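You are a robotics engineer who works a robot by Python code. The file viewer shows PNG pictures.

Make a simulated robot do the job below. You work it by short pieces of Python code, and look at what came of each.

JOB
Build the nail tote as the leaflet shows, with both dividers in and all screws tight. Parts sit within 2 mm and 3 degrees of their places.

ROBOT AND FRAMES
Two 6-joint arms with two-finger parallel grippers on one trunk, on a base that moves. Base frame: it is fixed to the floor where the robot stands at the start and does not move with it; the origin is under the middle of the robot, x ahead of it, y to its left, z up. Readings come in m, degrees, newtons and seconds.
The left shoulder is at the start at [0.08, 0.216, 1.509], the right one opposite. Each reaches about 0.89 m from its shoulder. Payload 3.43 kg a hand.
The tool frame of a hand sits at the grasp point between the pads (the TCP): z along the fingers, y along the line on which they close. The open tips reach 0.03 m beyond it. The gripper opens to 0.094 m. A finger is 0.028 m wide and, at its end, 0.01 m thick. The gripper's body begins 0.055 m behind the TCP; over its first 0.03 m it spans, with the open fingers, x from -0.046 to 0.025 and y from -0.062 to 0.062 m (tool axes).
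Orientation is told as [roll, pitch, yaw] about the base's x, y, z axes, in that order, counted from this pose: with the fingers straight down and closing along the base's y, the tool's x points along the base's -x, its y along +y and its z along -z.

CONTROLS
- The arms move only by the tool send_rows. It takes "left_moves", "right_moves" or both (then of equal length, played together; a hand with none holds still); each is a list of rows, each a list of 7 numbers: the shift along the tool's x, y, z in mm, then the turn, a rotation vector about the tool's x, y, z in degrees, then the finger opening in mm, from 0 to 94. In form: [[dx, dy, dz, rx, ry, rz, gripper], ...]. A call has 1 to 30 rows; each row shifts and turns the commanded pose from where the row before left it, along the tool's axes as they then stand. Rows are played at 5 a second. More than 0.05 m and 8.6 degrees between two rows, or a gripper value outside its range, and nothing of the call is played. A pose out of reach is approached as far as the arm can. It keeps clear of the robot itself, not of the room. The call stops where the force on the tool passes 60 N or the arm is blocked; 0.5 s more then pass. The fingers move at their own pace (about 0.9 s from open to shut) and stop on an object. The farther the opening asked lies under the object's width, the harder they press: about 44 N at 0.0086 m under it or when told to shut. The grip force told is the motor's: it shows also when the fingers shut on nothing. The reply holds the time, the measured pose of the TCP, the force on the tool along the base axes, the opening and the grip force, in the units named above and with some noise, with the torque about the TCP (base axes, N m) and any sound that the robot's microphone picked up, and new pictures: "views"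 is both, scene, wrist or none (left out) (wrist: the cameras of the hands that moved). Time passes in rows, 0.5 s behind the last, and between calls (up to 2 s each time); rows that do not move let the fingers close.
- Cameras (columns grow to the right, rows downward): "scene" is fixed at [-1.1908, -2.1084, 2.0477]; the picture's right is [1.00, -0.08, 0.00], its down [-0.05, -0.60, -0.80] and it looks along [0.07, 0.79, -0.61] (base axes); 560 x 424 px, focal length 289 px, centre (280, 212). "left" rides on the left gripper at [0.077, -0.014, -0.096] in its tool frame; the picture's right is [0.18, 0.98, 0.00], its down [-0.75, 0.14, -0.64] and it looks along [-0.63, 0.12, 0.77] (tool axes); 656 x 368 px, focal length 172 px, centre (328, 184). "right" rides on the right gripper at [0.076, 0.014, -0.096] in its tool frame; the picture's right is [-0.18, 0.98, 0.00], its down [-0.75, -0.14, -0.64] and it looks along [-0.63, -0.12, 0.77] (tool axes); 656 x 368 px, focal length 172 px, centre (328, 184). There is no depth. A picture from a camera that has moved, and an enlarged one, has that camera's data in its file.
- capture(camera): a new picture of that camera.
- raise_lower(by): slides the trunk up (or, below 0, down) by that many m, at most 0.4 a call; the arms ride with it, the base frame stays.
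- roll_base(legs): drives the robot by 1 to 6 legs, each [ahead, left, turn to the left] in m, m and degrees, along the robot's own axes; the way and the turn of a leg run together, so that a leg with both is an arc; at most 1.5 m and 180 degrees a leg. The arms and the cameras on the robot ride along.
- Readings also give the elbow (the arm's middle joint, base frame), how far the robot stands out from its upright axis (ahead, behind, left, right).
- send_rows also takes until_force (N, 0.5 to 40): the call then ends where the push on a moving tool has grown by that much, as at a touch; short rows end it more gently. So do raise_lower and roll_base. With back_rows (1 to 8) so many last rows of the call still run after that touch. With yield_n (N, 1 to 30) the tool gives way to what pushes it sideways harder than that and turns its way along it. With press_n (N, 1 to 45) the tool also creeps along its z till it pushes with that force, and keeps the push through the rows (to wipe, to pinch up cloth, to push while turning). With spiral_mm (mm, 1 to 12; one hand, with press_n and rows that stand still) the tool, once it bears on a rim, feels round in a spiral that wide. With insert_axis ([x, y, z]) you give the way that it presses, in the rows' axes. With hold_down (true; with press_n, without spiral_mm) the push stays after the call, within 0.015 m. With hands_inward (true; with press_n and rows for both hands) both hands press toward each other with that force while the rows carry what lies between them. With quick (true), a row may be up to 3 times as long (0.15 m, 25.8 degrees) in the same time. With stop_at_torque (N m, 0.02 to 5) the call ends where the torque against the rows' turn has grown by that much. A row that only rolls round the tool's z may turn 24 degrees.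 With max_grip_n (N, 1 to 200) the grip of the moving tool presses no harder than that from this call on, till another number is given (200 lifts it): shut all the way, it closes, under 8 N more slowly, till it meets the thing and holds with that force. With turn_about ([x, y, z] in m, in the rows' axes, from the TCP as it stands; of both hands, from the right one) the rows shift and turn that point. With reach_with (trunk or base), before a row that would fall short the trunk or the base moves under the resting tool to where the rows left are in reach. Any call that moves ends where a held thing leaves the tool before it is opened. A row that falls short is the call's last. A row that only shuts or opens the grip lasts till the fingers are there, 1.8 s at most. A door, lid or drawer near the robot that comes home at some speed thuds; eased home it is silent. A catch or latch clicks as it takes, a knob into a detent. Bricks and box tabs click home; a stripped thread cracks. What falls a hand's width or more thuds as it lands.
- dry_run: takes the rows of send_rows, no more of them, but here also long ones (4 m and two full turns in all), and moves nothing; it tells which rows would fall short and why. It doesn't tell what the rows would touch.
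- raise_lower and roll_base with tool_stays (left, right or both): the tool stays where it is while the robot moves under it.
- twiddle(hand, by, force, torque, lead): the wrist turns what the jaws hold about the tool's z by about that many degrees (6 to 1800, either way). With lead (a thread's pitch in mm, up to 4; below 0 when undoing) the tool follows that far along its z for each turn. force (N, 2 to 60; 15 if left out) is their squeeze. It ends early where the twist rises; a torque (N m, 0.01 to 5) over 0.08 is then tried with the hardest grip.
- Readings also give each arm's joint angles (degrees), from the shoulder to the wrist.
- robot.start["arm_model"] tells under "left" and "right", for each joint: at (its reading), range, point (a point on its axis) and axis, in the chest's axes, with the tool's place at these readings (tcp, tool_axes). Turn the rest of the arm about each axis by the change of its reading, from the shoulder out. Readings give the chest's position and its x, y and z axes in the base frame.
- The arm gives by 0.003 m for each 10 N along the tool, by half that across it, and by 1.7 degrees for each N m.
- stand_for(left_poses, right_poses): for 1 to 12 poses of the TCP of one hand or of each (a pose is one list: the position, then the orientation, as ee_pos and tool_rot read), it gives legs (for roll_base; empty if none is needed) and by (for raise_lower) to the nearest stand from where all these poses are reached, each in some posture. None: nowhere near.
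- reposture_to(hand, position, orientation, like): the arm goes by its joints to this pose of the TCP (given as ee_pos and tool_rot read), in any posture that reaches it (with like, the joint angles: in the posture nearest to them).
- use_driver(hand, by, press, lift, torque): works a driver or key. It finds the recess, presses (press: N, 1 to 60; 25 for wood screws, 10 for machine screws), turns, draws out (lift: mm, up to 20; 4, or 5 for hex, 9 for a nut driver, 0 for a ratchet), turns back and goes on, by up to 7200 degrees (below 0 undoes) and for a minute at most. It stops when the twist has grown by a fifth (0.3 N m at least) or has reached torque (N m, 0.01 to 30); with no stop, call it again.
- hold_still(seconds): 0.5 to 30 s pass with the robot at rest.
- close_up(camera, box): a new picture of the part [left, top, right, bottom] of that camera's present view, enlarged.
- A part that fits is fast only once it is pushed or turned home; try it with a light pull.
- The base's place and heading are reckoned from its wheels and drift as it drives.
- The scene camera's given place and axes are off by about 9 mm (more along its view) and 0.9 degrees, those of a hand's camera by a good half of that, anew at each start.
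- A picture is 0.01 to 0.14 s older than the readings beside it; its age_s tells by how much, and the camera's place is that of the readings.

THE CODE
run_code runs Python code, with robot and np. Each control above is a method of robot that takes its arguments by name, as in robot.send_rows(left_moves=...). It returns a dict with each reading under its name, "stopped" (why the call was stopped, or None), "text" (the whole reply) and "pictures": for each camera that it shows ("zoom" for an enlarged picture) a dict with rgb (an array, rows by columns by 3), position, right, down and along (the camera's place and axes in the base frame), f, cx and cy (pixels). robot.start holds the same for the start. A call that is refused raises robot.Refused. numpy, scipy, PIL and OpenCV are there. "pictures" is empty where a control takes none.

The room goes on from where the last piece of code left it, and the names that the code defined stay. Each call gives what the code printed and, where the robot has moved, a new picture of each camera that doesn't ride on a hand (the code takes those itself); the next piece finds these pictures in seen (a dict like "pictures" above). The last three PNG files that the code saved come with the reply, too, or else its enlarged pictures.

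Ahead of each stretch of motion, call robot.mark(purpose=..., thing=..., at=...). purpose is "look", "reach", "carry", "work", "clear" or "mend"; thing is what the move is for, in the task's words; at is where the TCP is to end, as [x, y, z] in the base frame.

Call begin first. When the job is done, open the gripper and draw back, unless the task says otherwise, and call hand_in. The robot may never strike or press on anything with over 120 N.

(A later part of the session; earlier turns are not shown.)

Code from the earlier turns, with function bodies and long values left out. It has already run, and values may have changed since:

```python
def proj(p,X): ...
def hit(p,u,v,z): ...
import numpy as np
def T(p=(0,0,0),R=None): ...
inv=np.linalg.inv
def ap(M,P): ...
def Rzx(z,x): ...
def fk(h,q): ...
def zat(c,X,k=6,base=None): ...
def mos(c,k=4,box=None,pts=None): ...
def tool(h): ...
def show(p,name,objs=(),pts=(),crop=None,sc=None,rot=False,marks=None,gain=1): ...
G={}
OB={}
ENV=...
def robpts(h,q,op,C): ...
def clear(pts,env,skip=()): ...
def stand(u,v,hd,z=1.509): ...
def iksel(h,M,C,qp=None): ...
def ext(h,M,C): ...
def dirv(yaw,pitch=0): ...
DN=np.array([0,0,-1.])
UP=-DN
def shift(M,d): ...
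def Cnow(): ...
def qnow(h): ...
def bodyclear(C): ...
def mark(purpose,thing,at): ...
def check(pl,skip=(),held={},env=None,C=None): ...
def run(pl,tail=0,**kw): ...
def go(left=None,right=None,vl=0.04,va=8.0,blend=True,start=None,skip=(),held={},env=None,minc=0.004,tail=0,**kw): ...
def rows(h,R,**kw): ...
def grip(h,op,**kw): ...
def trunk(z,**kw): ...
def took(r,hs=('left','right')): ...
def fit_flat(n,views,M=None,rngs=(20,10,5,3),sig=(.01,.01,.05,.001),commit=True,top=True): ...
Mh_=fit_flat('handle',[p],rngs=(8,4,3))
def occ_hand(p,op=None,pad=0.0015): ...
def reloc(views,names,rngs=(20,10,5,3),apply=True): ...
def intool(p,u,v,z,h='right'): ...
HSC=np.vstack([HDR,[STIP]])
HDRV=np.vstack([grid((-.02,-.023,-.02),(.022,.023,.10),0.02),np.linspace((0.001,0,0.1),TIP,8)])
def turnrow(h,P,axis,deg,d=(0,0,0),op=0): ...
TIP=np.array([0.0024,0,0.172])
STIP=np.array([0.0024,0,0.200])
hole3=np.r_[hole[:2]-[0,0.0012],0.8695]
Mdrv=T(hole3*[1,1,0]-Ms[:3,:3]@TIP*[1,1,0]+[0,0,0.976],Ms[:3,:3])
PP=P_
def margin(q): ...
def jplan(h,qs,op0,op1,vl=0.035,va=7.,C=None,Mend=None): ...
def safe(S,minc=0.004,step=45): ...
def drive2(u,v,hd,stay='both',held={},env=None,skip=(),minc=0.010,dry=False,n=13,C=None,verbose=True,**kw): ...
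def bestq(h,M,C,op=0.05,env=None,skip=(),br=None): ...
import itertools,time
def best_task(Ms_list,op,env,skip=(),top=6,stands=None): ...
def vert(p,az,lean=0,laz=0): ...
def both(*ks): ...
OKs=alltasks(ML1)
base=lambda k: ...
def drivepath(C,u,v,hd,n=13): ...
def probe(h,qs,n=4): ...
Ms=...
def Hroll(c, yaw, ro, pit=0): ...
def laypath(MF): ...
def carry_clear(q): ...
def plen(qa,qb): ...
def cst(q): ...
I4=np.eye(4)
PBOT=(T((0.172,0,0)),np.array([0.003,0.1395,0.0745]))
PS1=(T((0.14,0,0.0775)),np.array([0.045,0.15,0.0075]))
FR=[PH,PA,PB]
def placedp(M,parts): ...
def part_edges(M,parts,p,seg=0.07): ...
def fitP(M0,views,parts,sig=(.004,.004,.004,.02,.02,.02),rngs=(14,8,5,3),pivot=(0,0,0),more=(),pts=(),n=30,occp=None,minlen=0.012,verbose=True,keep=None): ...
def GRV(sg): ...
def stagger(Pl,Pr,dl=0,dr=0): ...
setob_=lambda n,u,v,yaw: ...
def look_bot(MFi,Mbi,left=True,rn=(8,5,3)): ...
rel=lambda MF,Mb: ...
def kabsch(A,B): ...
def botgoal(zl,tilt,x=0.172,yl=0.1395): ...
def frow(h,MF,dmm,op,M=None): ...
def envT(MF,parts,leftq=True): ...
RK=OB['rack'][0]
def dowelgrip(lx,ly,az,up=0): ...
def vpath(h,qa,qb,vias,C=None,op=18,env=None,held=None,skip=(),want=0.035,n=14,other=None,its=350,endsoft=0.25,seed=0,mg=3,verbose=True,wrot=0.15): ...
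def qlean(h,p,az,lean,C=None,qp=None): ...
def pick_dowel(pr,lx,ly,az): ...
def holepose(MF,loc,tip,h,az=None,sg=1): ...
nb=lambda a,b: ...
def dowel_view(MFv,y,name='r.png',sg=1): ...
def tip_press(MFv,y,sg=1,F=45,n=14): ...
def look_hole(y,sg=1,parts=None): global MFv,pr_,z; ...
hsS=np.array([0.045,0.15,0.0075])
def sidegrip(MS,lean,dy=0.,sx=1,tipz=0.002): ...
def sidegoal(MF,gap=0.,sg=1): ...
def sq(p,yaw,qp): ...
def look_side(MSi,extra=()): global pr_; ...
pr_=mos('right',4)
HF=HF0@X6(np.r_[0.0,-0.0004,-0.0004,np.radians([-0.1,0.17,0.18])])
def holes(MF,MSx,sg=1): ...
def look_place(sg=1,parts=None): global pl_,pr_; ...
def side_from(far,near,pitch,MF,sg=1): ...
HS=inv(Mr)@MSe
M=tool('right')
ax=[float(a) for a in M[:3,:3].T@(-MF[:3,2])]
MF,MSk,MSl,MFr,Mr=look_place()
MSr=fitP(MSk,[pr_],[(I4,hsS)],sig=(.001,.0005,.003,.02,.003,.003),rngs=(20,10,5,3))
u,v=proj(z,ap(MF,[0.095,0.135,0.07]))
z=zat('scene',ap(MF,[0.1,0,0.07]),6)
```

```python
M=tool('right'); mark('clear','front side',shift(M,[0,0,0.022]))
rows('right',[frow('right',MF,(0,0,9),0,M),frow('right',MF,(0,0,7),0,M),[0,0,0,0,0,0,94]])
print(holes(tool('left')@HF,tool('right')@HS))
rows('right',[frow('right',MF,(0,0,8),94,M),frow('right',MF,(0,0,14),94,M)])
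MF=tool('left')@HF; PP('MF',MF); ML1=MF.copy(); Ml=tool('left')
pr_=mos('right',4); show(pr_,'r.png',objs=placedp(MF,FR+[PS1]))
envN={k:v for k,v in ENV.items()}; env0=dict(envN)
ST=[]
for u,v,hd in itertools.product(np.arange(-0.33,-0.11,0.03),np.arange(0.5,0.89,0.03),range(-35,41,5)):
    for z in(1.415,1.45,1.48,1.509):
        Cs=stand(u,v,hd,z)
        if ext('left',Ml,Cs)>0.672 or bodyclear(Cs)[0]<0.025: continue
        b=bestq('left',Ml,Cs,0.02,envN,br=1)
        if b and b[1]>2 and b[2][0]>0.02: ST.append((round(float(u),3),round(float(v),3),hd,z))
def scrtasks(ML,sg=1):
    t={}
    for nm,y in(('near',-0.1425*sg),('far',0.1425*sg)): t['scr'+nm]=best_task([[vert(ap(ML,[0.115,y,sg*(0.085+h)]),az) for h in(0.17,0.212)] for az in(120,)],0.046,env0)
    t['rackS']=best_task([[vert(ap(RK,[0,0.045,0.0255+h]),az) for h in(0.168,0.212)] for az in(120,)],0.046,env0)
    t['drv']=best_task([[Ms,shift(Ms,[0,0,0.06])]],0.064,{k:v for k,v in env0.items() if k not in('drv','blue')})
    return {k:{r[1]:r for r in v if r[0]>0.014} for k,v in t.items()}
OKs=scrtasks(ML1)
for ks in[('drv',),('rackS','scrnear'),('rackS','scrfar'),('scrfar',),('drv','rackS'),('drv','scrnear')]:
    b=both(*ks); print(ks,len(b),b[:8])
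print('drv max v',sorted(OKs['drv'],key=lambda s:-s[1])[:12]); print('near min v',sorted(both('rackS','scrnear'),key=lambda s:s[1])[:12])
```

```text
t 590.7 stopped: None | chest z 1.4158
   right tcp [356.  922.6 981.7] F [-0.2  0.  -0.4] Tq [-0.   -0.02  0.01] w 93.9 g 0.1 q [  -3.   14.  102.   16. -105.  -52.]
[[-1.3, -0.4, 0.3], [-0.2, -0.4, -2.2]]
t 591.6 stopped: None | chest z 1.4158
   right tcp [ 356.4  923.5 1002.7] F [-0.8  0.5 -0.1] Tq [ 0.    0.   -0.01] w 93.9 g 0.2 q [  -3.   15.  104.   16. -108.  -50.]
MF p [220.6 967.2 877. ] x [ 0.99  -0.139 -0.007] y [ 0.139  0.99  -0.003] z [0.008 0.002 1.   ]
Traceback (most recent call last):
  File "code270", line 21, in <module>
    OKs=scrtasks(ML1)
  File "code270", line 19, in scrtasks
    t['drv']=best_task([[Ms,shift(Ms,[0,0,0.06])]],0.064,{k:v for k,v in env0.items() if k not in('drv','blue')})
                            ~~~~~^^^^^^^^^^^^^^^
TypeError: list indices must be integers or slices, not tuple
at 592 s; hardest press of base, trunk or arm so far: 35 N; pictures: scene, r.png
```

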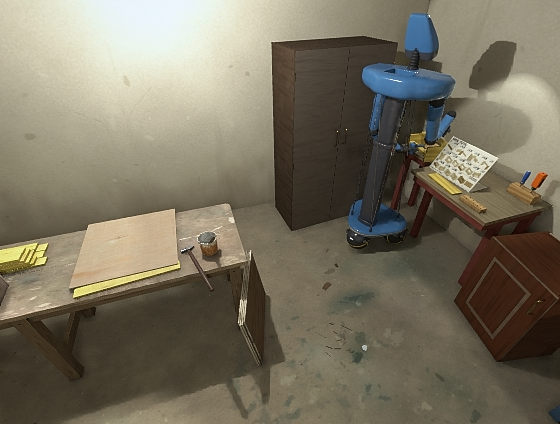

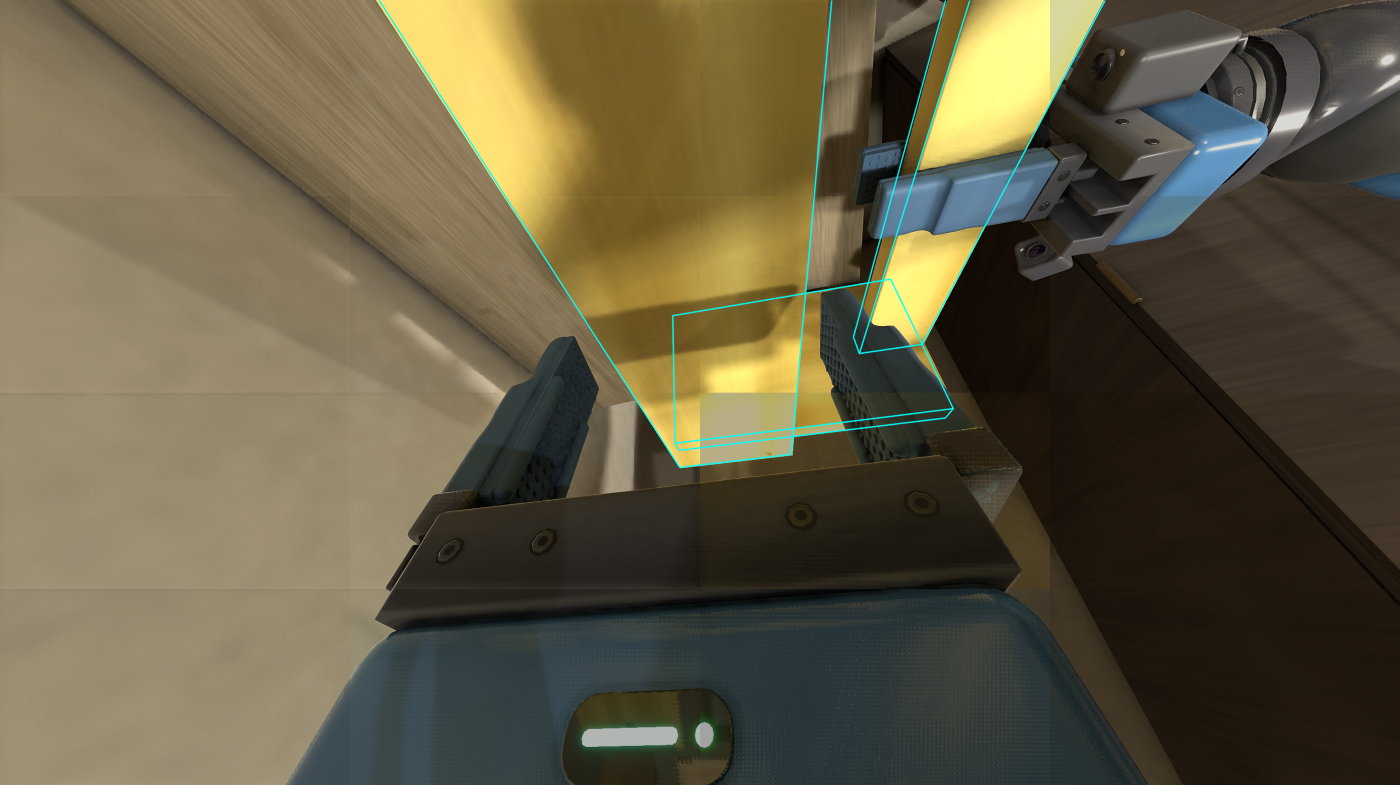

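```python
MDRV=Mdrv.copy(); Ms=MDRV
OKs=scrtasks(ML1)
for ks in[('drv',),('rackS','scrnear'),('rackS','scrfar'),('scrfar',),('drv','rackS'),('drv','scrnear')]:
    b=both(*ks); print(ks,len(b),b[:8])
print('drv max v',sorted(OKs['drv'],key=lambda s:-s[1])[:12]); print('near min v',sorted(both('rackS','scrnear'),key=lambda s:s[1])[:12])
print(HDRV.min(0),HDRV.max(0),HSC.min(0),HSC.max(0),TIP,STIP,hole3)
```

```text
('drv',) 117 [(-0.15, 0.5, 0, 1.48), (-0.21, 0.5, 10, 1.415), (-0.18, 0.59, 20, 1.45), (-0.21, 0.53, 15, 1.415), (-0.18, 0.5, 10, 1.45), (-0.18, 0.62, 20, 1.415), (-0.15, 0.56, 5, 1.45), (-0.15, 0.59, 10, 1.45)]
('rackS', 'scrnear') 84 [(-0.27, 0.89, -30, 1.509), (-0.3, 0.83, -20, 1.509), (-0.3, 0.89, -20, 1.509), (-0.3, 0.86, -20, 1.509), (-0.3, 0.89, -25, 1.48), (-0.27, 0.86, -25, 1.509), (-0.33, 0.89, -20, 1.45), (-0.27, 0.83, -25, 1.509)]
('rackS', 'scrfar') 27 [(-0.21, 0.89, 5, 1.509), (-0.21, 0.89, 0, 1.509), (-0.18, 0.89, -5, 1.509), (-0.18, 0.89, 0, 1.509), (-0.15, 0.89, -5, 1.509), (-0.21, 0.86, 10, 1.509), (-0.21, 0.86, 5, 1.509), (-0.18, 0.86, 10, 1.509)]
('scrfar',) 187 [(-0.18, 0.77, 15, 1.509), (-0.21, 0.8, 15, 1.509), (-0.18, 0.8, 10, 1.509), (-0.21, 0.83, 10, 1.509), (-0.21, 0.71, 30, 1.48), (-0.21, 0.86, 5, 1.509), (-0.18, 0.74, 20, 1.48), (-0.21, 0.89, 0, 1.509)]
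('drv', 'rackS') 0 []
('drv', 'scrnear') 12 [(-0.18, 0.5, 5, 1.45), (-0.15, 0.5, 5, 1.48), (-0.21, 0.5, 10, 1.415), (-0.18, 0.5, 5, 1.415), (-0.15, 0.5, 5, 1.45), (-0.18, 0.5, 10, 1.45), (-0.21, 0.5, 15, 1.45), (-0.18, 0.53, 0, 1.415)]
drv max v [(-0.18, 0.62, 20, 1.415), (-0.18, 0.62, 25, 1.415), (-0.18, 0.62, 30, 1.415), (-0.15, 0.62, 10, 1.45), (-0.21, 0.59, 30, 1.415), (-0.21, 0.59, 35, 1.415), (-0.21, 0.59, 40, 1.415), (-0.18, 0.59, 10, 1.415), (-0.18, 0.59, 15, 1.415), (-0.18, 0.59, 20, 1.45), (-0.18, 0.59, 25, 1.45), (-0.18, 0.59, 30, 1.45)]
near min v [(-0.3, 0.74, -10, 1.509), (-0.24, 0.74, -25, 1.509), (-0.27, 0.74, -15, 1.509), (-0.24, 0.74, -20, 1.509), (-0.27, 0.77, -20, 1.509), (-0.3, 0.77, -10, 1.509), (-0.27, 0.77, -15, 1.509), (-0.24, 0.77, -20, 1.509), (-0.27, 0.77, -10, 1.509), (-0.24, 0.77, -15, 1.509), (-0.27, 0.8, -25, 1.509), (-0.3, 0.8, -15, 1.509)]
[-0.02  -0.023 -0.02 ] [0.022 0.023 0.172] [-0.02 -0.02  0.  ] [0.02 0.02 0.2 ] [0.0024 0.     0.172 ] [0.0024 0.     0.2   ] [0.4927 0.1025 0.8695]
at 592 s; hardest press of base, trunk or arm so far: 35 N; pictures: none, as the robot has not moved
```

```python
def plenq(h,qa,qb):
    Ms_=[fk(h,qa+(qb-qa)*t)[3] for t in np.linspace(0,1,5)]
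    return sum(np.linalg.norm(B[:3,3]-A[:3,3])+0.15*np.arccos(np.clip((np.sum(A[:3,:3]*B[:3,:3])-1)/2,-1,1)) for A,B in zip(Ms_,Ms_[1:]))
def ride_clear(q,Cs,env,op,held,others=None):
    c=(9,None)
    for i,Ct in enumerate(Cs):
        pts=robpts('right',q,op/1000,Ct)
        if held is not None: pts['held']=(ap(Ct@fk('right',q)[3],held),0.)
        c=min(c,clear(pts,env))
    return c
def carry_search(qa,qb,Cs,env,op=60,held=None,want=0.04,inits=(),its=250,wa=1.):
    best=None; rng=np.random.default_rng(1)
    def cst(q): return wa*plenq('right',qa,q)+plenq('right',q,qb)+20*max(0,want-ride_clear(q,Cs,env,op,held)[0])+0.05*max(0,4-margin(q))+0.03*max(0,25-q[2])
    for q in inits:
        q=np.array(q,float); b=cst(q); s=8
        for it in range(its):
            d=rng.normal(size=6)*s*(rng.random(6)<0.5); c=cst(q+d)
            if c<b: b=c; q=q+d
            if it%(its//5)==its//5-1: s*=0.65
        print(round(b,3),np.round(q),ride_clear(q,Cs,env,op,held),[np.round(ap(Ct,fk('right',q)[3][:3,3]),2).tolist() for Ct in(Cs[0],Cs[-1])])
        if best is None or b<best[0]: best=(b,q)
    print('direct',round(plenq('right',qa,qb),3)); return best[1]
def leftbox(): 
    M=tool('left'); return {'lh':(M@T((0.03,0,-0.11)),np.array([0.08,0.062,0.14]))}
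S2=(-0.165,0.595,16); C=Cnow(); C2=stand(*S2,1.415); envD={**envT(MF,FR+[PBOT,PS1]),**leftbox()}
Mdpre=shift(MDRV,[-0.075,0,0.018]); q_pre=bestq('right',Mdpre,C2,0.064,envD,br=-1); print(q_pre,bestq('right',MDRV,C2,0.064,envD,('drv',),br=-1),ext('right',MDRV,C2))
qa=iksel('right',tool('right'),C,qnow('right')); Cs_=drivepath(C,*S2,n=6)
qc=carry_search(qa,q_pre[0],Cs_,envD,inits=[q_pre[0]+[0,5,20,0,0,0],(qa+q_pre[0])/2+[0,10,20,0,0,0],qa+[0,20,10,0,0,0]])
drive2(*S2,'left',env=envN,dry=True)
```

```text
(array([  50.3832,   33.5447,   74.9014,   -0.    , -108.4461,  -33.183 ]), 6.553931029734727, (0.0193, ('body', 'drv'))) (array([ 46.3854,  46.3966,  48.2603,  -0.    , -94.6568, -29.1851]), 20.34315054157456, (0.0183, ('fing', 'blue'))) 0.6510115904042575
0.756 [  32.   25.   97.    8. -111.  -45.] (0.0417, ('fore', 'leaf')) [[0.47, 0.61, 1.04], [0.47, 0.29, 1.04]]
0.764 [  22.   19.  109.    8. -111.  -36.] (0.0406, ('cam', 'leaf')) [[0.45, 0.7, 1.06], [0.46, 0.38, 1.06]]
0.756 [  23.   22.  101.    7. -111.  -42.] (0.0407, ('fore', 'leaf')) [[0.47, 0.69, 1.04], [0.47, 0.37, 1.04]]
direct 0.747
drive leg [-0.059 -0.248] -5.9 worst (-0.0071, ('cam', 'leaf'), 'right', np.float64(0.25)) margin (np.float64(10.0), 'left', np.float64(0.83), array([ 17., -13.,  76., -64.,  48., -36.])) ext 0.591 apart (0.0845, ('fing', 'fing')) {'left': array([ 27.,  -9.,  73., -71.,  56., -32.]), 'right': array([  -3.,   15.,  104.,   16., -108.,  -50.])}
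at 592 s; hardest press of base, trunk or arm so far: 35 N; pictures: none, as the robot has not moved
```

```python
qc=np.array([23,22,101,7,-111,-42.]); print(ride_clear(qc,Cs_,envD,64,None))
c,Q=vpath('right',qa,qc,[qa+(qc-qa)*0.5+[0,3,0,0,0,0]],env=envD,op=80,want=0.035,its=140,n=8,mg=2)
pj=jplan('right',Q,94,64,vl=0.04,va=7); S=check(pj,env=envD); assert safe(S,0.004)
print([clear(robpts('right',q,0.09,C),envD)[0] for q in S['right']['qs']])
mark('reach','electric driver',MDRV); run(pj)
drive2(*S2,'left',env=envN,minc=0.025)
MF=tool('left')@HF; PP('MF',MF)
pr_=mos('right',4); pr_['occ']=occ_hand(pr_); show(pr_,'r.png',objs=['holder','rack','side1','bench1',ENV['leaf']]+placedp(MF,FR+[PS1]))
```

```text
(0.0402, ('cam', 'leaf'))
vpath cost 0.367 ends 0.009 0.042
right 8 rows; margin 2.1 (3, array([   9.,   21.,  102.,   11., -113.,  -47.])) max step 4 ext 0.491 clear (0.0137, ('fing', 't4'), 0) end q [  23.   22.  101.    7. -111.  -42.]
   arms apart (0.105, ('fing', 'fing'), 0)
[0.0138, 0.0238, 0.0326, 0.0387, 0.0422, 0.0425, 0.0418, 0.0416]
t 594.3 stopped: None | chest z 1.4159
   right tcp [ 462.2  691.7 1038. ] F [ 0.4  0.7 -0.8] Tq [-0.01  0.02 -0.01] w 64.2 g 0.2 q [  23.   22.  101.    7. -112.  -42.]
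drive leg [-0.059 -0.248] -5.9 worst (0.0371, ('cable', 'b1'), np.float64(1.0)) margin (np.float64(10.1), 'left', np.float64(0.92), array([ 22., -11.,  74., -68.,  52., -34.])) ext 0.592 apart (0.2401, ('body', 'upper')) {'left': array([ 27.,  -9.,  73., -71.,  56., -32.]), 'right': array([  23.,   22.,  101.,    7., -112.,  -42.])}
t 600.1 stopped: None | chest z 1.4156
   left tcp [239.3 962.7 876.6] F [-1.  -0.5 -4.5] Tq [0.07 0.15 0.04] w 22.0 g 44.2 q [ 27.  -9.  73. -71.  55. -32.]
   right tcp [ 468.2  369.8 1039.7] F [0.6 0.8 0.5] Tq [-0.02  0.02  0.02] w 64.2 g 0.0 q [  23.   22.  101.    7. -112.  -42.]
   base now [-163.73  595.4  1415.6    -0.01    0.02   15.68]
MF p [225.2 965.7 876.6] x [ 0.99  -0.144 -0.007] y [ 0.144  0.99  -0.003] z [0.007 0.002 1.   ]
at 600 s; hardest press of base, trunk or arm so far: 35 N; pictures: scene, r.png
```

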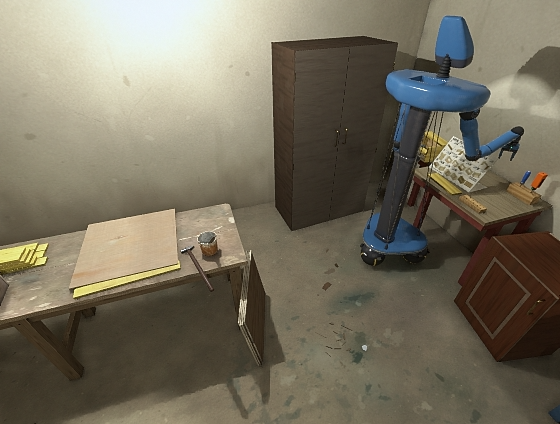

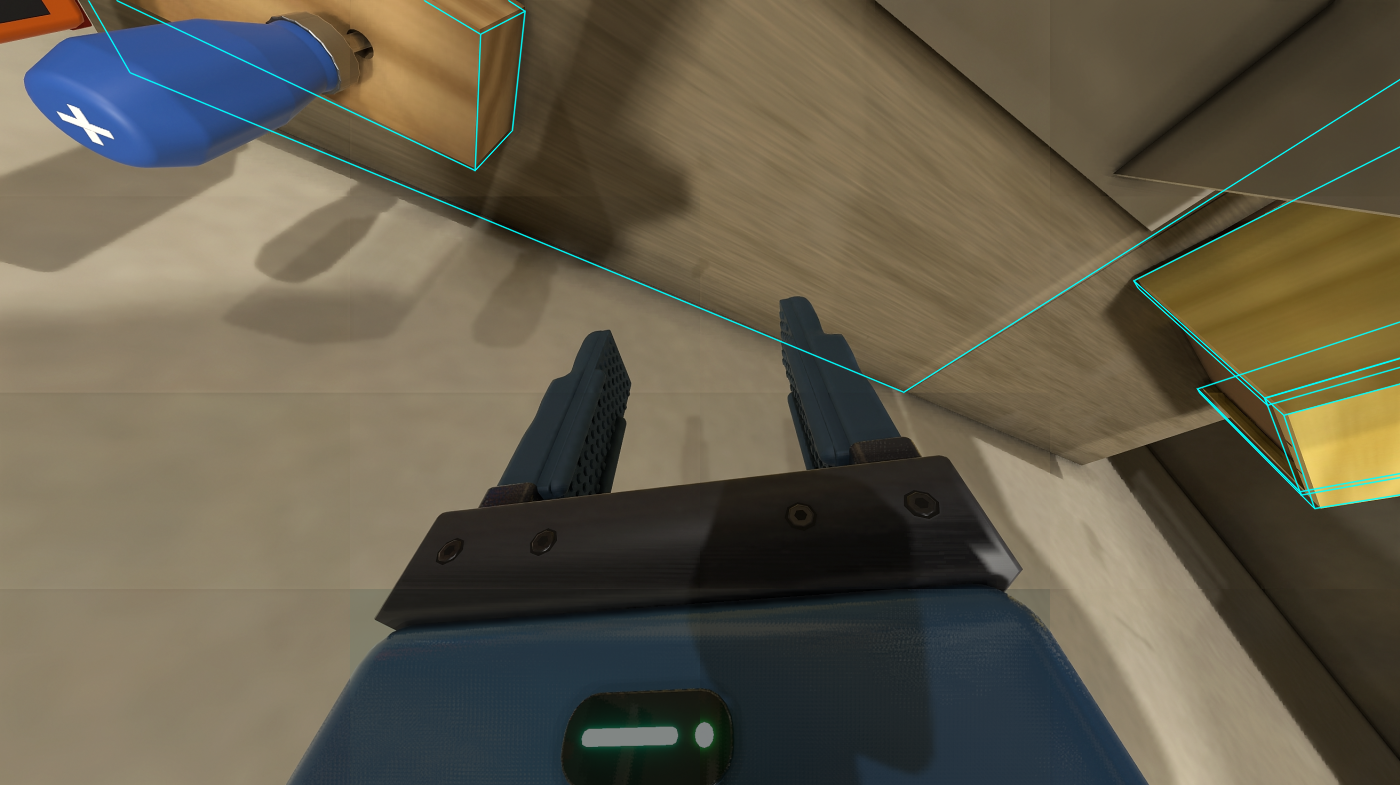

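```python
C=Cnow(); envD={**envT(MF,FR+[PBOT,PS1]),**leftbox()}
qa=iksel('right',tool('right'),C,qnow('right')); qb=iksel('right',Mdpre,C,q_pre[0])
c,Q=vpath('right',qa,qb,[qa+(qb-qa)*0.5+[0,-2,4,0,0,0]],env=envD,op=64,want=0.03,its=140,n=8,mg=2)
pj=jplan('right',Q,64,64,vl=0.04,va=7); S=check(pj,env=envD); assert safe(S,0.012); run(pj)
pr_=mos('right',4); pr_['occ']=occ_hand(pr_)+[ENV['drv'],ENV['blue']]
Mh_=fit_flat('holder',[pr_],commit=False,top=False,rngs=(14,8,4,3),sig=(.004,.004,.01,.001))
hd_=(np.array([0.022,0.023,0.06]))
show(pr_,'r.png',objs=[(Mh_,OB['holder'][1]),(MDRV@T((0.001,0,0.012)),np.array([0.021,0.023,0.06]))],pts=[hole3])
```

```text
vpath cost 0.856 ends 0.043 0.019
right 18 rows; margin 2.0 (7, array([  39.,   49.,   94.,   17., -113.,  -38.])) max step 4 ext 0.585 clear (0.0079, ('fing', 'drv'), 15) end q [  50.   33.   75.    0. -108.  -33.]
   arms apart (0.3152, ('upper', 'upper'), 0)
Traceback (most recent call last):
  File "code274", line 4, in <module>
    pj=jplan('right',Q,64,64,vl=0.04,va=7); S=check(pj,env=envD); assert safe(S,0.012); run(pj)
                                                                         ~~~~^^^^^^^^^
AssertionError
at 600 s; hardest press of base, trunk or arm so far: 35 N; pictures: none, as the robot has not moved
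```

```python
V=[qlean('right',np.array([0.425,0.28,1.015]),185,10),qlean('right',np.array([0.40,0.18,1.0]),180,5)]
c,Q=vpath('right',qa,qb,V,env=envD,op=64,want=0.03,its=210,n=12,mg=2)
pj=jplan('right',Q,64,64,vl=0.04,va=7); S=check(pj,env=envD); print([np.round(M_[:3,3],2).tolist() for M_,_ in pj[1]['right']]); assert safe(S,0.012) and len(pj[1]['right'])<13; run(pj)
pr_=mos('right',4); pr_['occ']=occ_hand(pr_)+[ENV['drv'],ENV['blue']]
Mh_=fit_flat('holder',[pr_],commit=False,top=False,rngs=(14,8,4,3),sig=(.004,.004,.01,.001))
show(pr_,'r.png',objs=[(Mh_,OB['holder'][1]),(MDRV@T((0.001,0,0.012)),np.array([0.021,0.023,0.06]))],pts=[hole3])
```

```text
vpath cost 0.430 ends 0.043 0.019
right 10 rows; margin 3.3 (7, array([  46.,   27.,   89.,    2., -112.,  -28.])) max step 10 ext 0.585 clear (0.0193, ('body', 'drv'), 9) end q [  50.   33.   75.    0. -108.  -33.]
   arms apart (0.3152, ('upper', 'upper'), 0)
[[0.46, 0.36, 1.04], [0.45, 0.34, 1.04], [0.44, 0.31, 1.04], [0.42, 0.29, 1.04], [0.41, 0.26, 1.04], [0.41, 0.23, 1.03], [0.41, 0.19, 1.02], [0.42, 0.16, 1.01], [0.42, 0.12, 1.0], [0.42, 0.1, 0.99]]
t 602.6 stopped: None | chest z 1.4156
   right tcp [421.6 102.  993.5] F [-0.2  0.1 -0.5] Tq [-0.   -0.02 -0.04] w 64.2 g 0.1 q [  50.   34.   74.    0. -108.  -33.]
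fit n 112 median px 0.10 inliers 1.00
holder [490.24 148.34 836.06   0.     0.    -2.01] moved [-3.82  2.65 -0.48  1.32] sd [0.03 0.03 0.03 0.06]
at 603 s; hardest press of base, trunk or arm so far: 35 N; pictures: scene, r.png
```

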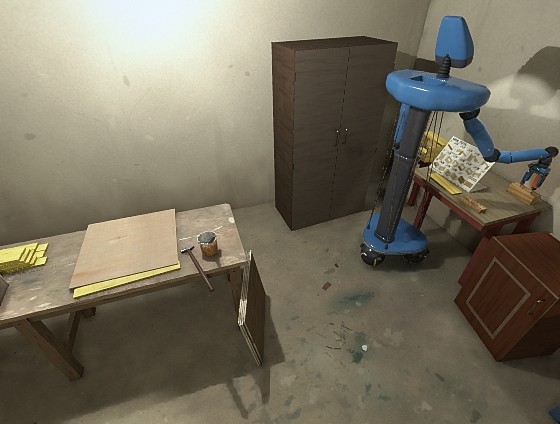

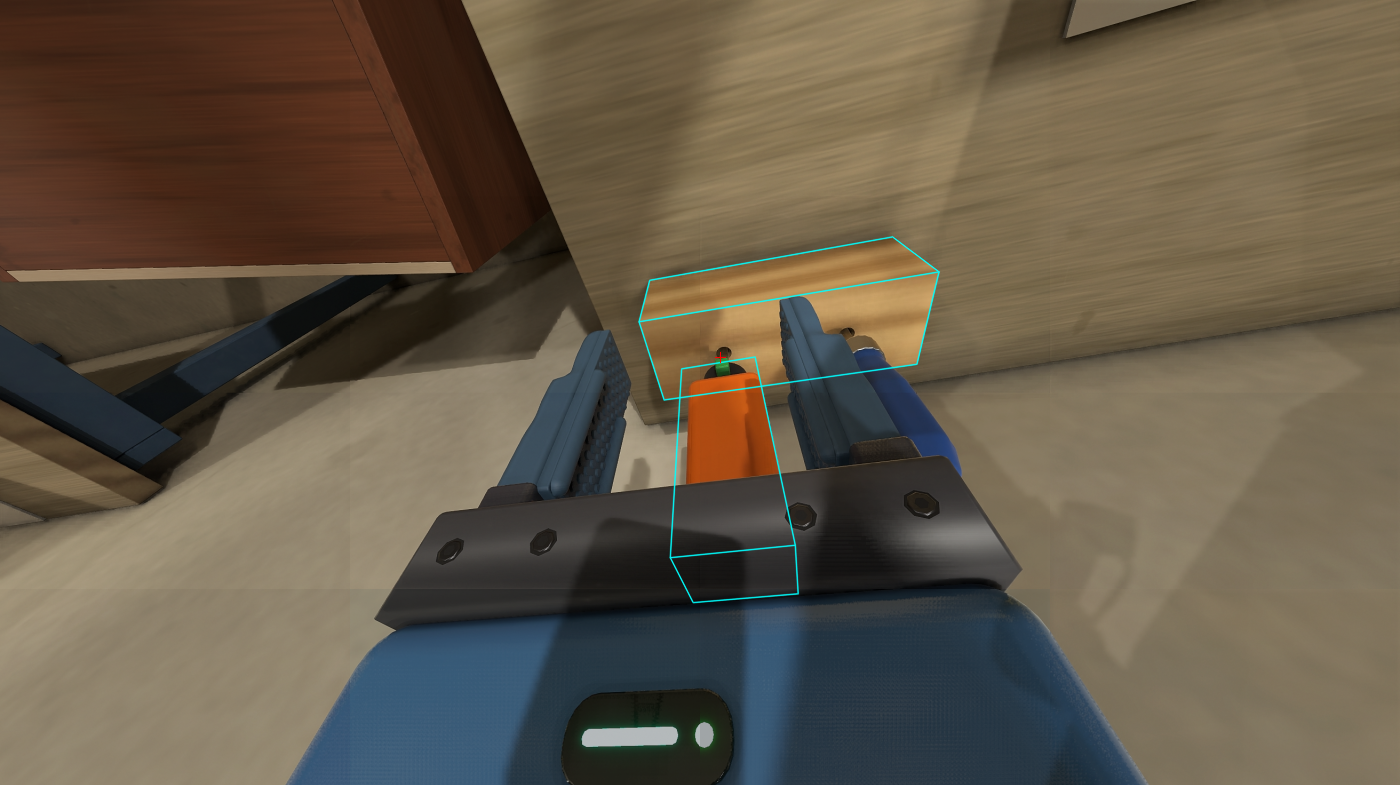

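```python
Mt=pr_['WO']@pr_['toolO']; k=pr_['rgb'].shape[1]/1400
dH=Mh_@inv(OB['holder'][0]); print('hole model',np.round(ap(dH,hole3),4),'seen',np.round(hit(pr_,724*k,353*k,0.8705),4))
Md_=dH@MDRV; Md_[2,3]=0.9765; PP('grip',Md_)
go(right=[shift(Md_,[-0.02,0,0.016]),shift(Md_,[0,0,0.012]),shift(Md_,[0,0,0.0])],vl=0.02,va=5,start={'right':Mt},skip=('drv',),env=envN,blend=False)
pr_=mos('right',4); show(pr_,'r.png',crop=(900,300,1800,1000),sc=1.3,pts=[ap(tool('right'),[0.0024,0,0.107])])
```

```text
hole model [0.4885 0.1051 0.8708] seen [0.4887 0.1058 0.8705]
grip p [490.9 105.1 976.5] x [-1.     0.029  0.   ] y [0.029 1.    0.   ] z [ 0.  0. -1.]
right 6 rows; margin 7.7 (0, array([  50.,   35.,   72.,    0., -107.,  -32.])) max step 6 ext 0.646 clear (0.0155, ('fing', 'blue'), 4) end q [ 46.  45.  51.   0. -96. -29.]
   arms apart (0.3152, ('upper', 'upper'), 0)
t 604.1 stopped: None | chest z 1.4155
   right tcp [490.9 105.6 975.7] F [-0.5  0.5  0.3] Tq [-0.03 -0.01 -0.04] w 64.2 g 0.1 q [ 46.  45.  51.  -0. -96. -29.]
at 604 s; hardest press of base, trunk or arm so far: 35 N; pictures: scene, r.png
```

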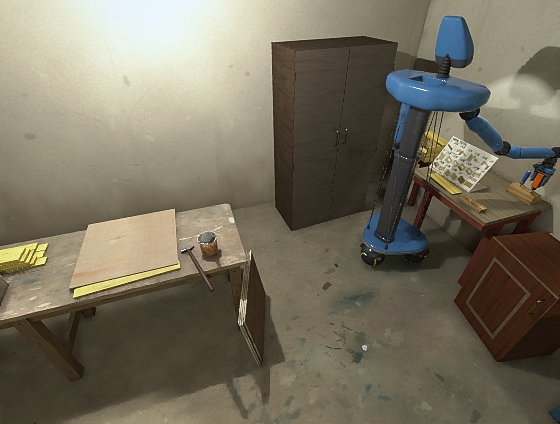

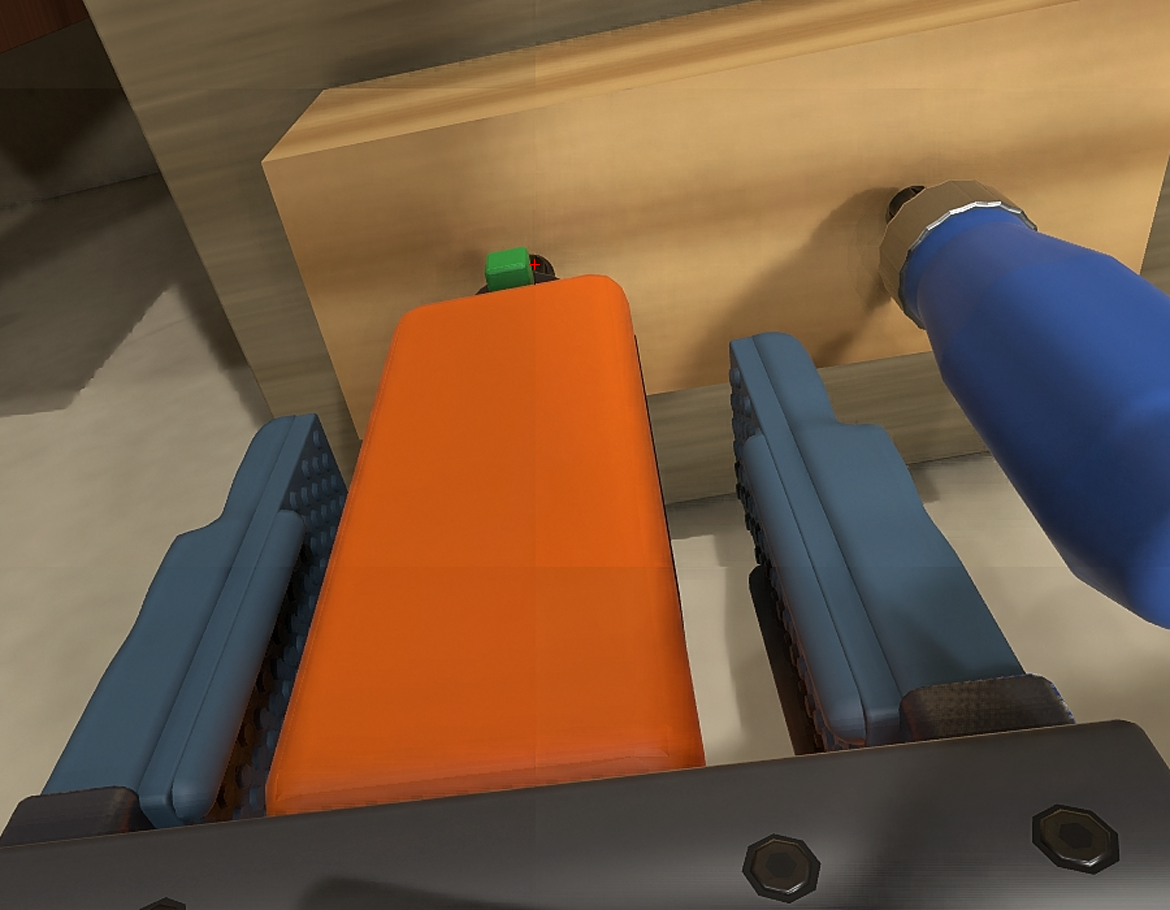

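```python
grip('right',0)
mark('carry','electric driver',shift(tool('right'),[0,0,0.093]))
trunk(1.508,tool_stays='left')
Mt=tool('right'); z=zat('right',ap(Mt,TIP),6); u,v=proj(z,ap(Mt,TIP)); show(z,'r.png',pts=[ap(Mt,TIP)],crop=(u-90,v-60,u+90,v+90),sc=5,gain=1.2); PP('MF',tool('left')@HF)
```

```text
t 605.6 stopped: None | chest z 1.4156
   right tcp [490.3 105.7 976. ] F [ 1.6 -0.3  1. ] Tq [-0.02 -0.08 -0.02] w 46.1 g 44.1 q [ 46.  45.  52.  -0. -96. -29.]
t 607.5 stopped: None | chest z 1.5073
   left tcp [239.4 962.5 877.2] F [ 0.6 -1.4 -4. ] Tq [0.03 0.08 0.01] w 22.0 g 44.3 q [ 27.   7.  31. -58.  67. -59.]
   right tcp [ 490.2  106.1 1069.4] F [ 0.4  0.5 -3.8] Tq [ 0.01 -0.01  0.  ] w 46.1 g 43.7 q [ 46.  45.  51.  -0. -96. -29.]
MF p [225.3 965.5 877.3] x [ 0.99  -0.143 -0.007] y [ 0.143  0.99  -0.001] z [ 0.007 -0.     1.   ]
at 608 s; hardest press of base, trunk or arm so far: 35 N; pictures: scene, r.png
```

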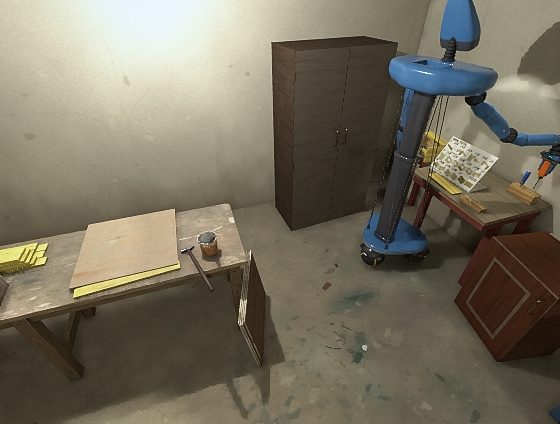

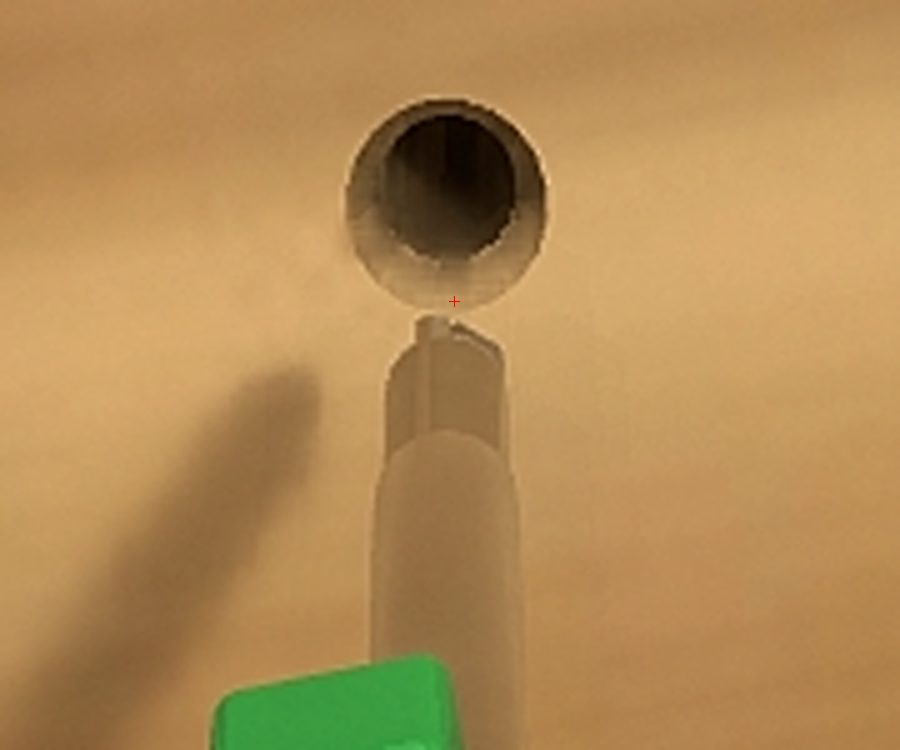

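```python
pix=lambda a,b:(u-90+a/5,v-60+b/5)
print('hole',np.round(intool(z,*pix(447,203),0.199)*1000,1),'bit end',np.round(intool(z,*pix(446,316),0.172)*1000,1))
HOLE_T=intool(z,*pix(447,203),0.199); MDRV_top=Mt.copy()
TIP=np.array([0.0005,-0.0003,0.172]); STIP=TIP+[0,0,0.028]
drvbox=ENV.pop('drv'); envN=dict(ENV); MF=tool('left')@HF; envD={**envT(MF,FR+[PBOT,PS1]),**leftbox()}; C=Cnow()
def scrpose(P,h,az,tip): R=Rzx(DN,dirv(az)); return T(np.array(P)+[0,0,h]-R@tip,R)
for S3 in[(-0.255,0.755,-17),(-0.27,0.75,-13),(-0.26,0.78,-17)]:
    C3=stand(*S3,1.508); print(S3,bodyclear(C3),bestq('left',tool('left'),C3,0.02,envN,br=1),round(ext('left',tool('left'),C3),3))
    for nm,M_ in(('rack lo',scrpose(ap(RK,[0.015,0.045,0.0255]),-0.003,180,TIP)),('rack hi',scrpose(ap(RK,[0.015,0.045,0.0255]),0.04,180,TIP)),('near hi',scrpose(ap(MF,[0.115,-0.1425,0.085]),0.012,180,STIP)),('near lo',scrpose(ap(MF,[0.115,-0.1425,0.085]),-0.03,180,STIP))):
        q=iksel('right',M_,C3,np.array([0,30,80,0,-100,0.])); print('   ',nm,np.round(q),round(margin(q),1),round(ext('right',M_,C3),3))
```

```text
hole [ -0.2  -0.8 199. ] bit end [  1.7  -0.3 172. ]
(-0.255, 0.755, -17) (0.1552, ('cable', 'b1')) (array([ 36.6513,  -8.4109,  48.8771, -35.1135,  54.6922, -68.1019]), np.float64(11.169503345013664), (0.0512, ('fing', 'b2'))) 0.65
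    rack lo [  26.   14.   92.    0. -106.  -43.] 9.4 0.528
    rack hi [  26.   15.   97.    0. -113.  -43.] 2.1 0.505
    near hi [ -44.   54.   53.    0. -107.   27.] 8.4 0.642
    near lo [ -44.   52.   48.    0. -100.   27.] 10.3 0.652
(-0.27, 0.75, -13) (0.175, ('cable', 'b1')) (array([ 28.5271,  -4.4558,  45.0029, -30.3678,  53.1752, -70.8349]), np.float64(16.76106614471955), (0.0512, ('fing', 'b2'))) 0.657
    rack lo [  30.   13.   92.    0. -106.  -43.] 9.2 0.525
    rack hi [  30.   15.   98.    0. -113.  -43.] 1.9 0.503
    near hi [ -40.   54.   53.    0. -106.   27.] 8.6 0.643
    near lo [ -40.   53.   47.    0. -100.   27.] 13.9 0.653
(-0.26, 0.78, -17) (0.147, ('chest', 'ward')) (array([ 27.5838,  -8.661 ,  49.1032, -24.3817,  51.7919, -74.489 ]), np.float64(11.743632286529749), (0.0512, ('fing', 'b2'))) 0.649
    rack lo [  28.   17.   87.    0. -104.  -45.] 10.8 0.545
    rack hi [  28.   19.   93.    0. -111.  -45.] 3.6 0.524
    near hi [ -41.   52.   56.    0. -108.   24.] 7.0 0.636
    near lo [ -41.   51.   51.    0. -102.   24.] 12.5 0.646
at 608 s; hardest press of base, trunk or arm so far: 35 N; pictures: none, as the robot has not moved
```

```python
TIP=np.array([0.0001,-0.0004,0.172]); STIP=TIP+[0,0,0.028]
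S3=(-0.265,0.772,-16); SC1=ap(RK,[0.015,0.045,0.0255])
mark('reach','screw',scrpose(SC1,0.007,180,TIP))
drive2(*S3,'left',held={'right':HDRV},env=envN,minc=0.015,skip=('holder',))
MF=tool('left')@HF; PP('MF',MF); C=Cnow()
pl_=mos('left',4); show(pl_,'l.png',objs=['div1','div2'],crop=(700,0,1500,1000),sc=0.9)
pr_=mos('right',4); show(pr_,'r.png',objs=['rack','bench1','side1','holder'])
```

```text
drive leg [-0.104  0.179] -31.7 worst (0.0299, ('cable', 'b1'), np.float64(0.0)) margin (np.float64(13.1), 'left', np.float64(1.0), array([ 28.,  -7.,  48., -26.,  52., -73.])) ext 0.675 apart (0.3152, ('upper', 'upper')) {'left': array([ 28.,  -7.,  48., -26.,  52., -73.]), 'right': array([ 46.,  45.,  51.,  -0., -96., -29.])}
t 612.5 stopped: None | chest z 1.5063
   left tcp [241.5 963.5 877.9] F [-1.6  1.4 -3.9] Tq [0.03 0.17 0.02] w 22.0 g 43.6 q [ 27.  -7.  48. -25.  52. -74.]
   right tcp [  37.3   13.6 1069.1] F [ 0.5  0.4 -3.2] Tq [-0.03 -0.03 -0.04] w 46.1 g 43.7 q [ 46.  45.  51.  -0. -96. -29.]
   base now [-262.23  773.83 1506.3    -0.01    0.04  -15.94]
MF p [227.4 966.5 877.9] x [ 0.99  -0.14  -0.007] y [ 0.14   0.99  -0.001] z [0.007 0.    1.   ]
at 612 s; hardest press of base, trunk or arm so far: 35 N; pictures: scene, l.png, r.png
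```

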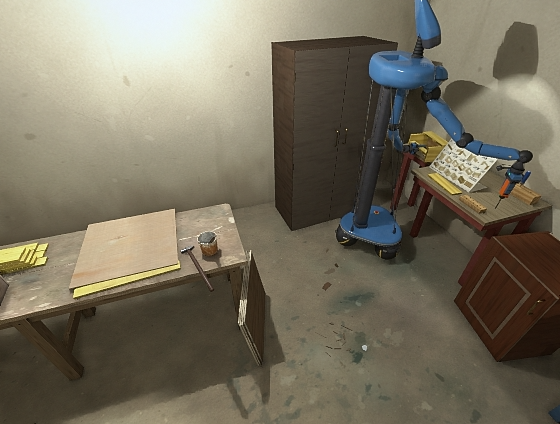

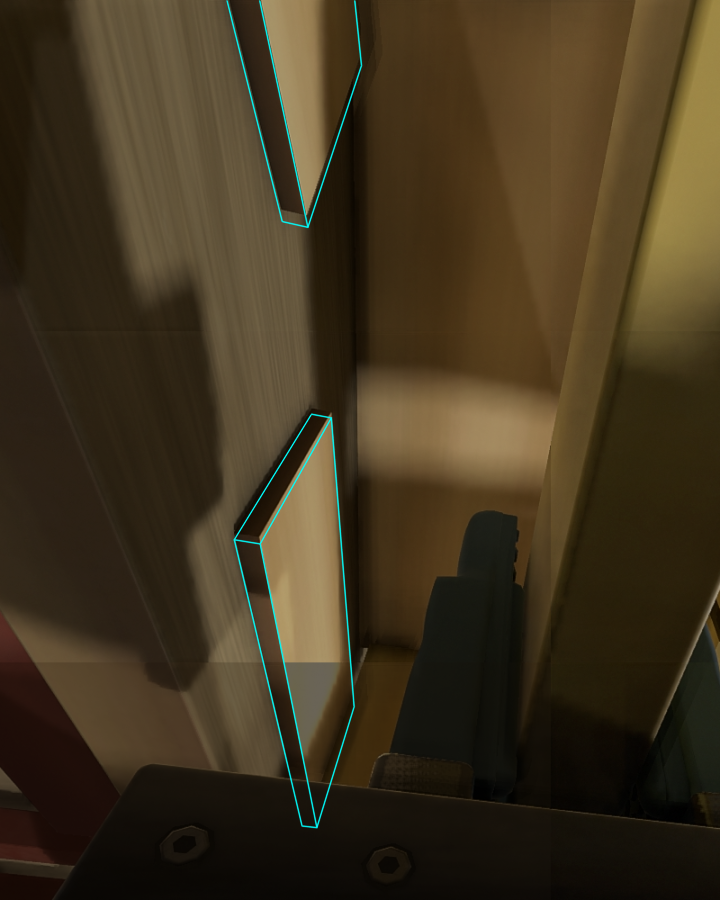

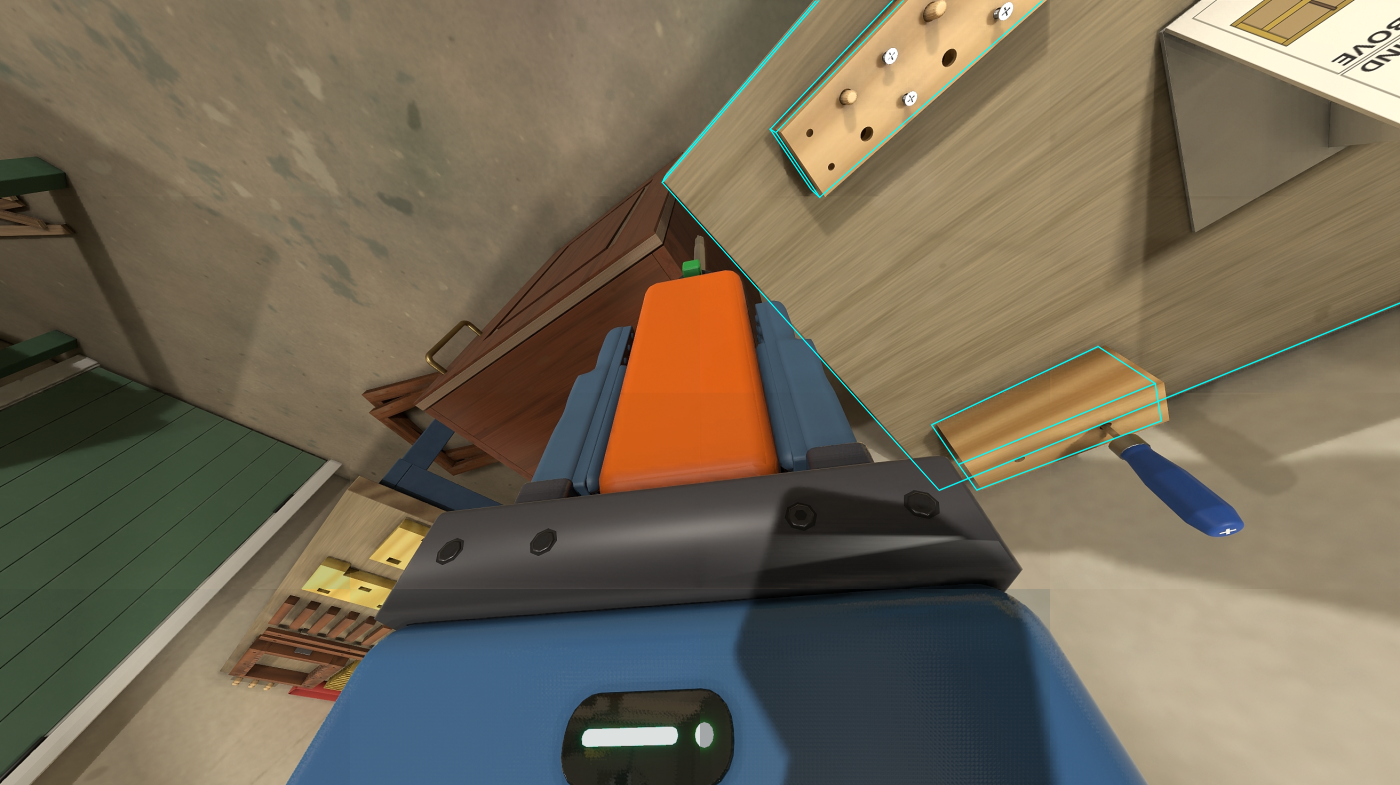

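```python
pr_['occ']=occ_hand(pr_)+[(tool('right')@T((0,0,0.03)),np.array([0.025,0.026,0.09]))]
reloc([pr_],['rack','holder'],rngs=(14,8,5,3)); C=Cnow()
M1=scrpose(SC1,0.010,175,TIP)
go(right=[shift(M1,[-0.004,-0.05,0.03]),shift(M1,[0,-0.005,0.012]),M1],vl=0.035,va=7,held={'right':HDRV},env=envN,skip=('rack',))
def look_screw(lx,ly):
    global pr_,z
    pr_=mos('right',4); Mt=pr_['WO']@pr_['toolO']; pr_['occ']=occ_hand(pr_)+[(Mt@T((0,0,0.03)),np.array([0.025,0.026,0.09])),(Mt@T((0,0,0.15)),np.array([0.005,0.005,0.03]))]
    Mr=fit_flat('rack',[pr_],commit=False,top=False,rngs=(10,6,4,3),sig=(.004,.004,.01,.001)); P=ap(Mr,[lx,ly,0.0255])
    z=zat('right',P,6); u,v=proj(z,P); show(z,'r.png',pts=[P,ap(Mt,TIP)],crop=(u-90,v-60,u+90,v+90),sc=5,gain=1.2); t=ap(inv(Mt),P)*1000
    print('head in tool',np.round(t,1),'tilt',np.round(np.degrees(Mt[2,:2]),2)); return t
t=look_screw(0.015,0.045)
```

```text
fit n 175 median px 0.18 inliers 0.96
reloc [ 2.03 -2.47 -0.35] sd [1.26 0.78 0.09]
right 8 rows; margin 5.7 (5, array([  32.,   22.,   88.,    0., -109.,  -43.])) max step 9 ext 0.634 clear (0.051, ('held', 'b1'), 7) end q [  28.   17.   90.    0. -107.  -39.]
   arms apart (0.3152, ('upper', 'upper'), 0)
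t 614.6 stopped: None | chest z 1.5073
   right tcp [  80.9  225.7 1022. ] F [-0.7  0.2 -3.2] Tq [-0.02  0.01  0.04] w 46.1 g 43.7 q [  28.   17.   90.   -0. -107.  -39.]
fit n 99 median px 0.07 inliers 1.00
rack [ 66.4  181.89 815.92   0.     0.    -0.06] moved [1.51 0.08 0.04 0.4 ] sd [0.02 0.04 0.02 0.11]
head in tool [ -0.7   1.6 180.5] tilt [ 0.06 -0.15]
at 615 s; hardest press of base, trunk or arm so far: 35 N; pictures: scene, r.png
```

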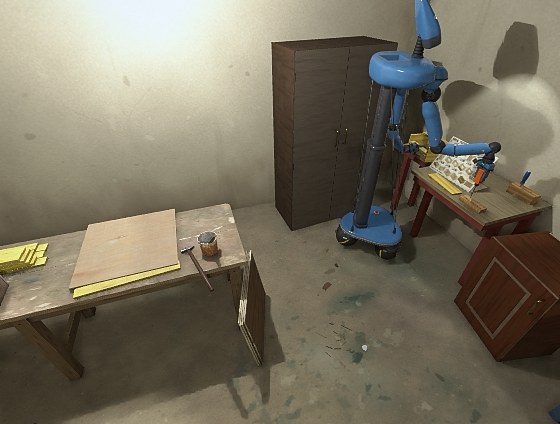

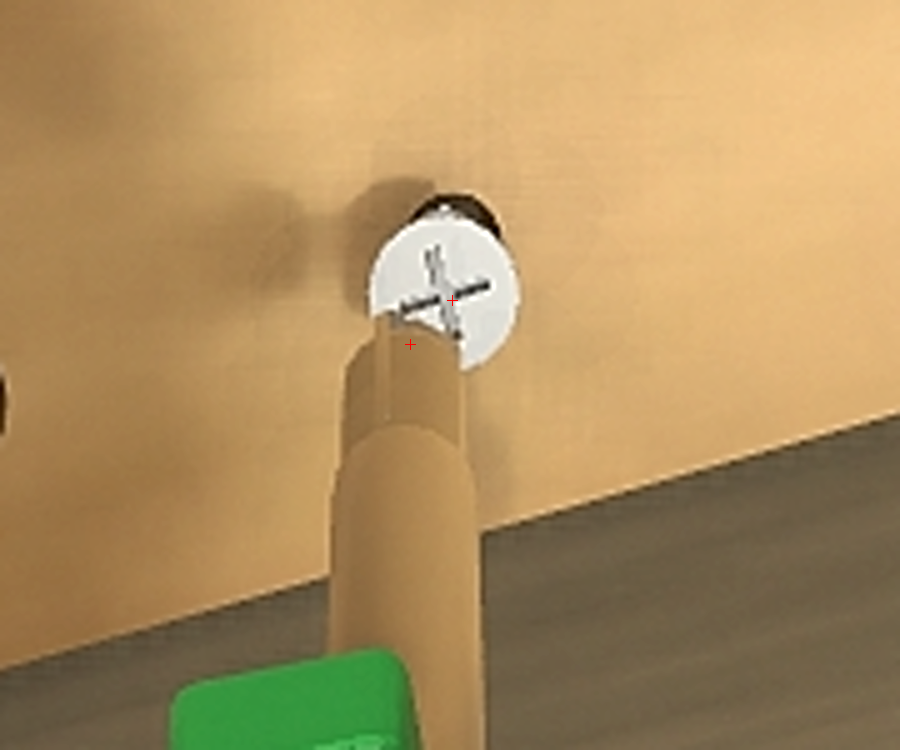

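```python
rows('right',[[-0.4,1.4,1.5,0,0,0,0]])
t=look_screw(0.015,0.045)
if np.hypot(t[0]+0.2-0.1,t[1]-0.35+0.5)<1.3:
    mark('work','screw',shift(tool('right'),[0,0,0.012]))
    took(robot.use_driver(hand='right',by=90,press=6,lift=20),['right'])
    Mt=tool('right'); z=zat('right',ap(Mt,STIP),6); u,v=proj(z,ap(Mt,STIP)); show(z,'l.png',pts=[ap(Mt,TIP),ap(Mt,STIP)],crop=(u-90,v-60,u+90,v+90),sc=5,gain=1.2)
```

```text
t 615.2 stopped: None | chest z 1.5073
   right tcp [  82.2  227.1 1019.8] F [-0.5  0.4 -3.2] Tq [-0.03 -0.02  0.02] w 46.1 g 43.2 q [  28.   17.   90.   -0. -106.  -39.]
fit n 100 median px 0.07 inliers 1.00
rack [ 66.26 182.24 815.19   0.     0.    -0.09] moved [ 1.36  0.43  0.   -0.33] sd [0.02 0.04 0.02 0.11]
head in tool [  0.5   0.2 179.1] tilt [ 0.12 -0.05]
t 653.8 stopped: None | chest z 1.5073
   right tcp [  81.4  225.9 1028.7] F [-0.4 -0.8 -2.8] Tq [0.01 0.01 0.  ] w 46.1 g 43.8 q [  28.   17.   91.    0. -108.   26.]
   > turned: 0.0
at 654 s; hardest press of base, trunk or arm so far: 35 N; pictures: scene, r.png, l.png
```

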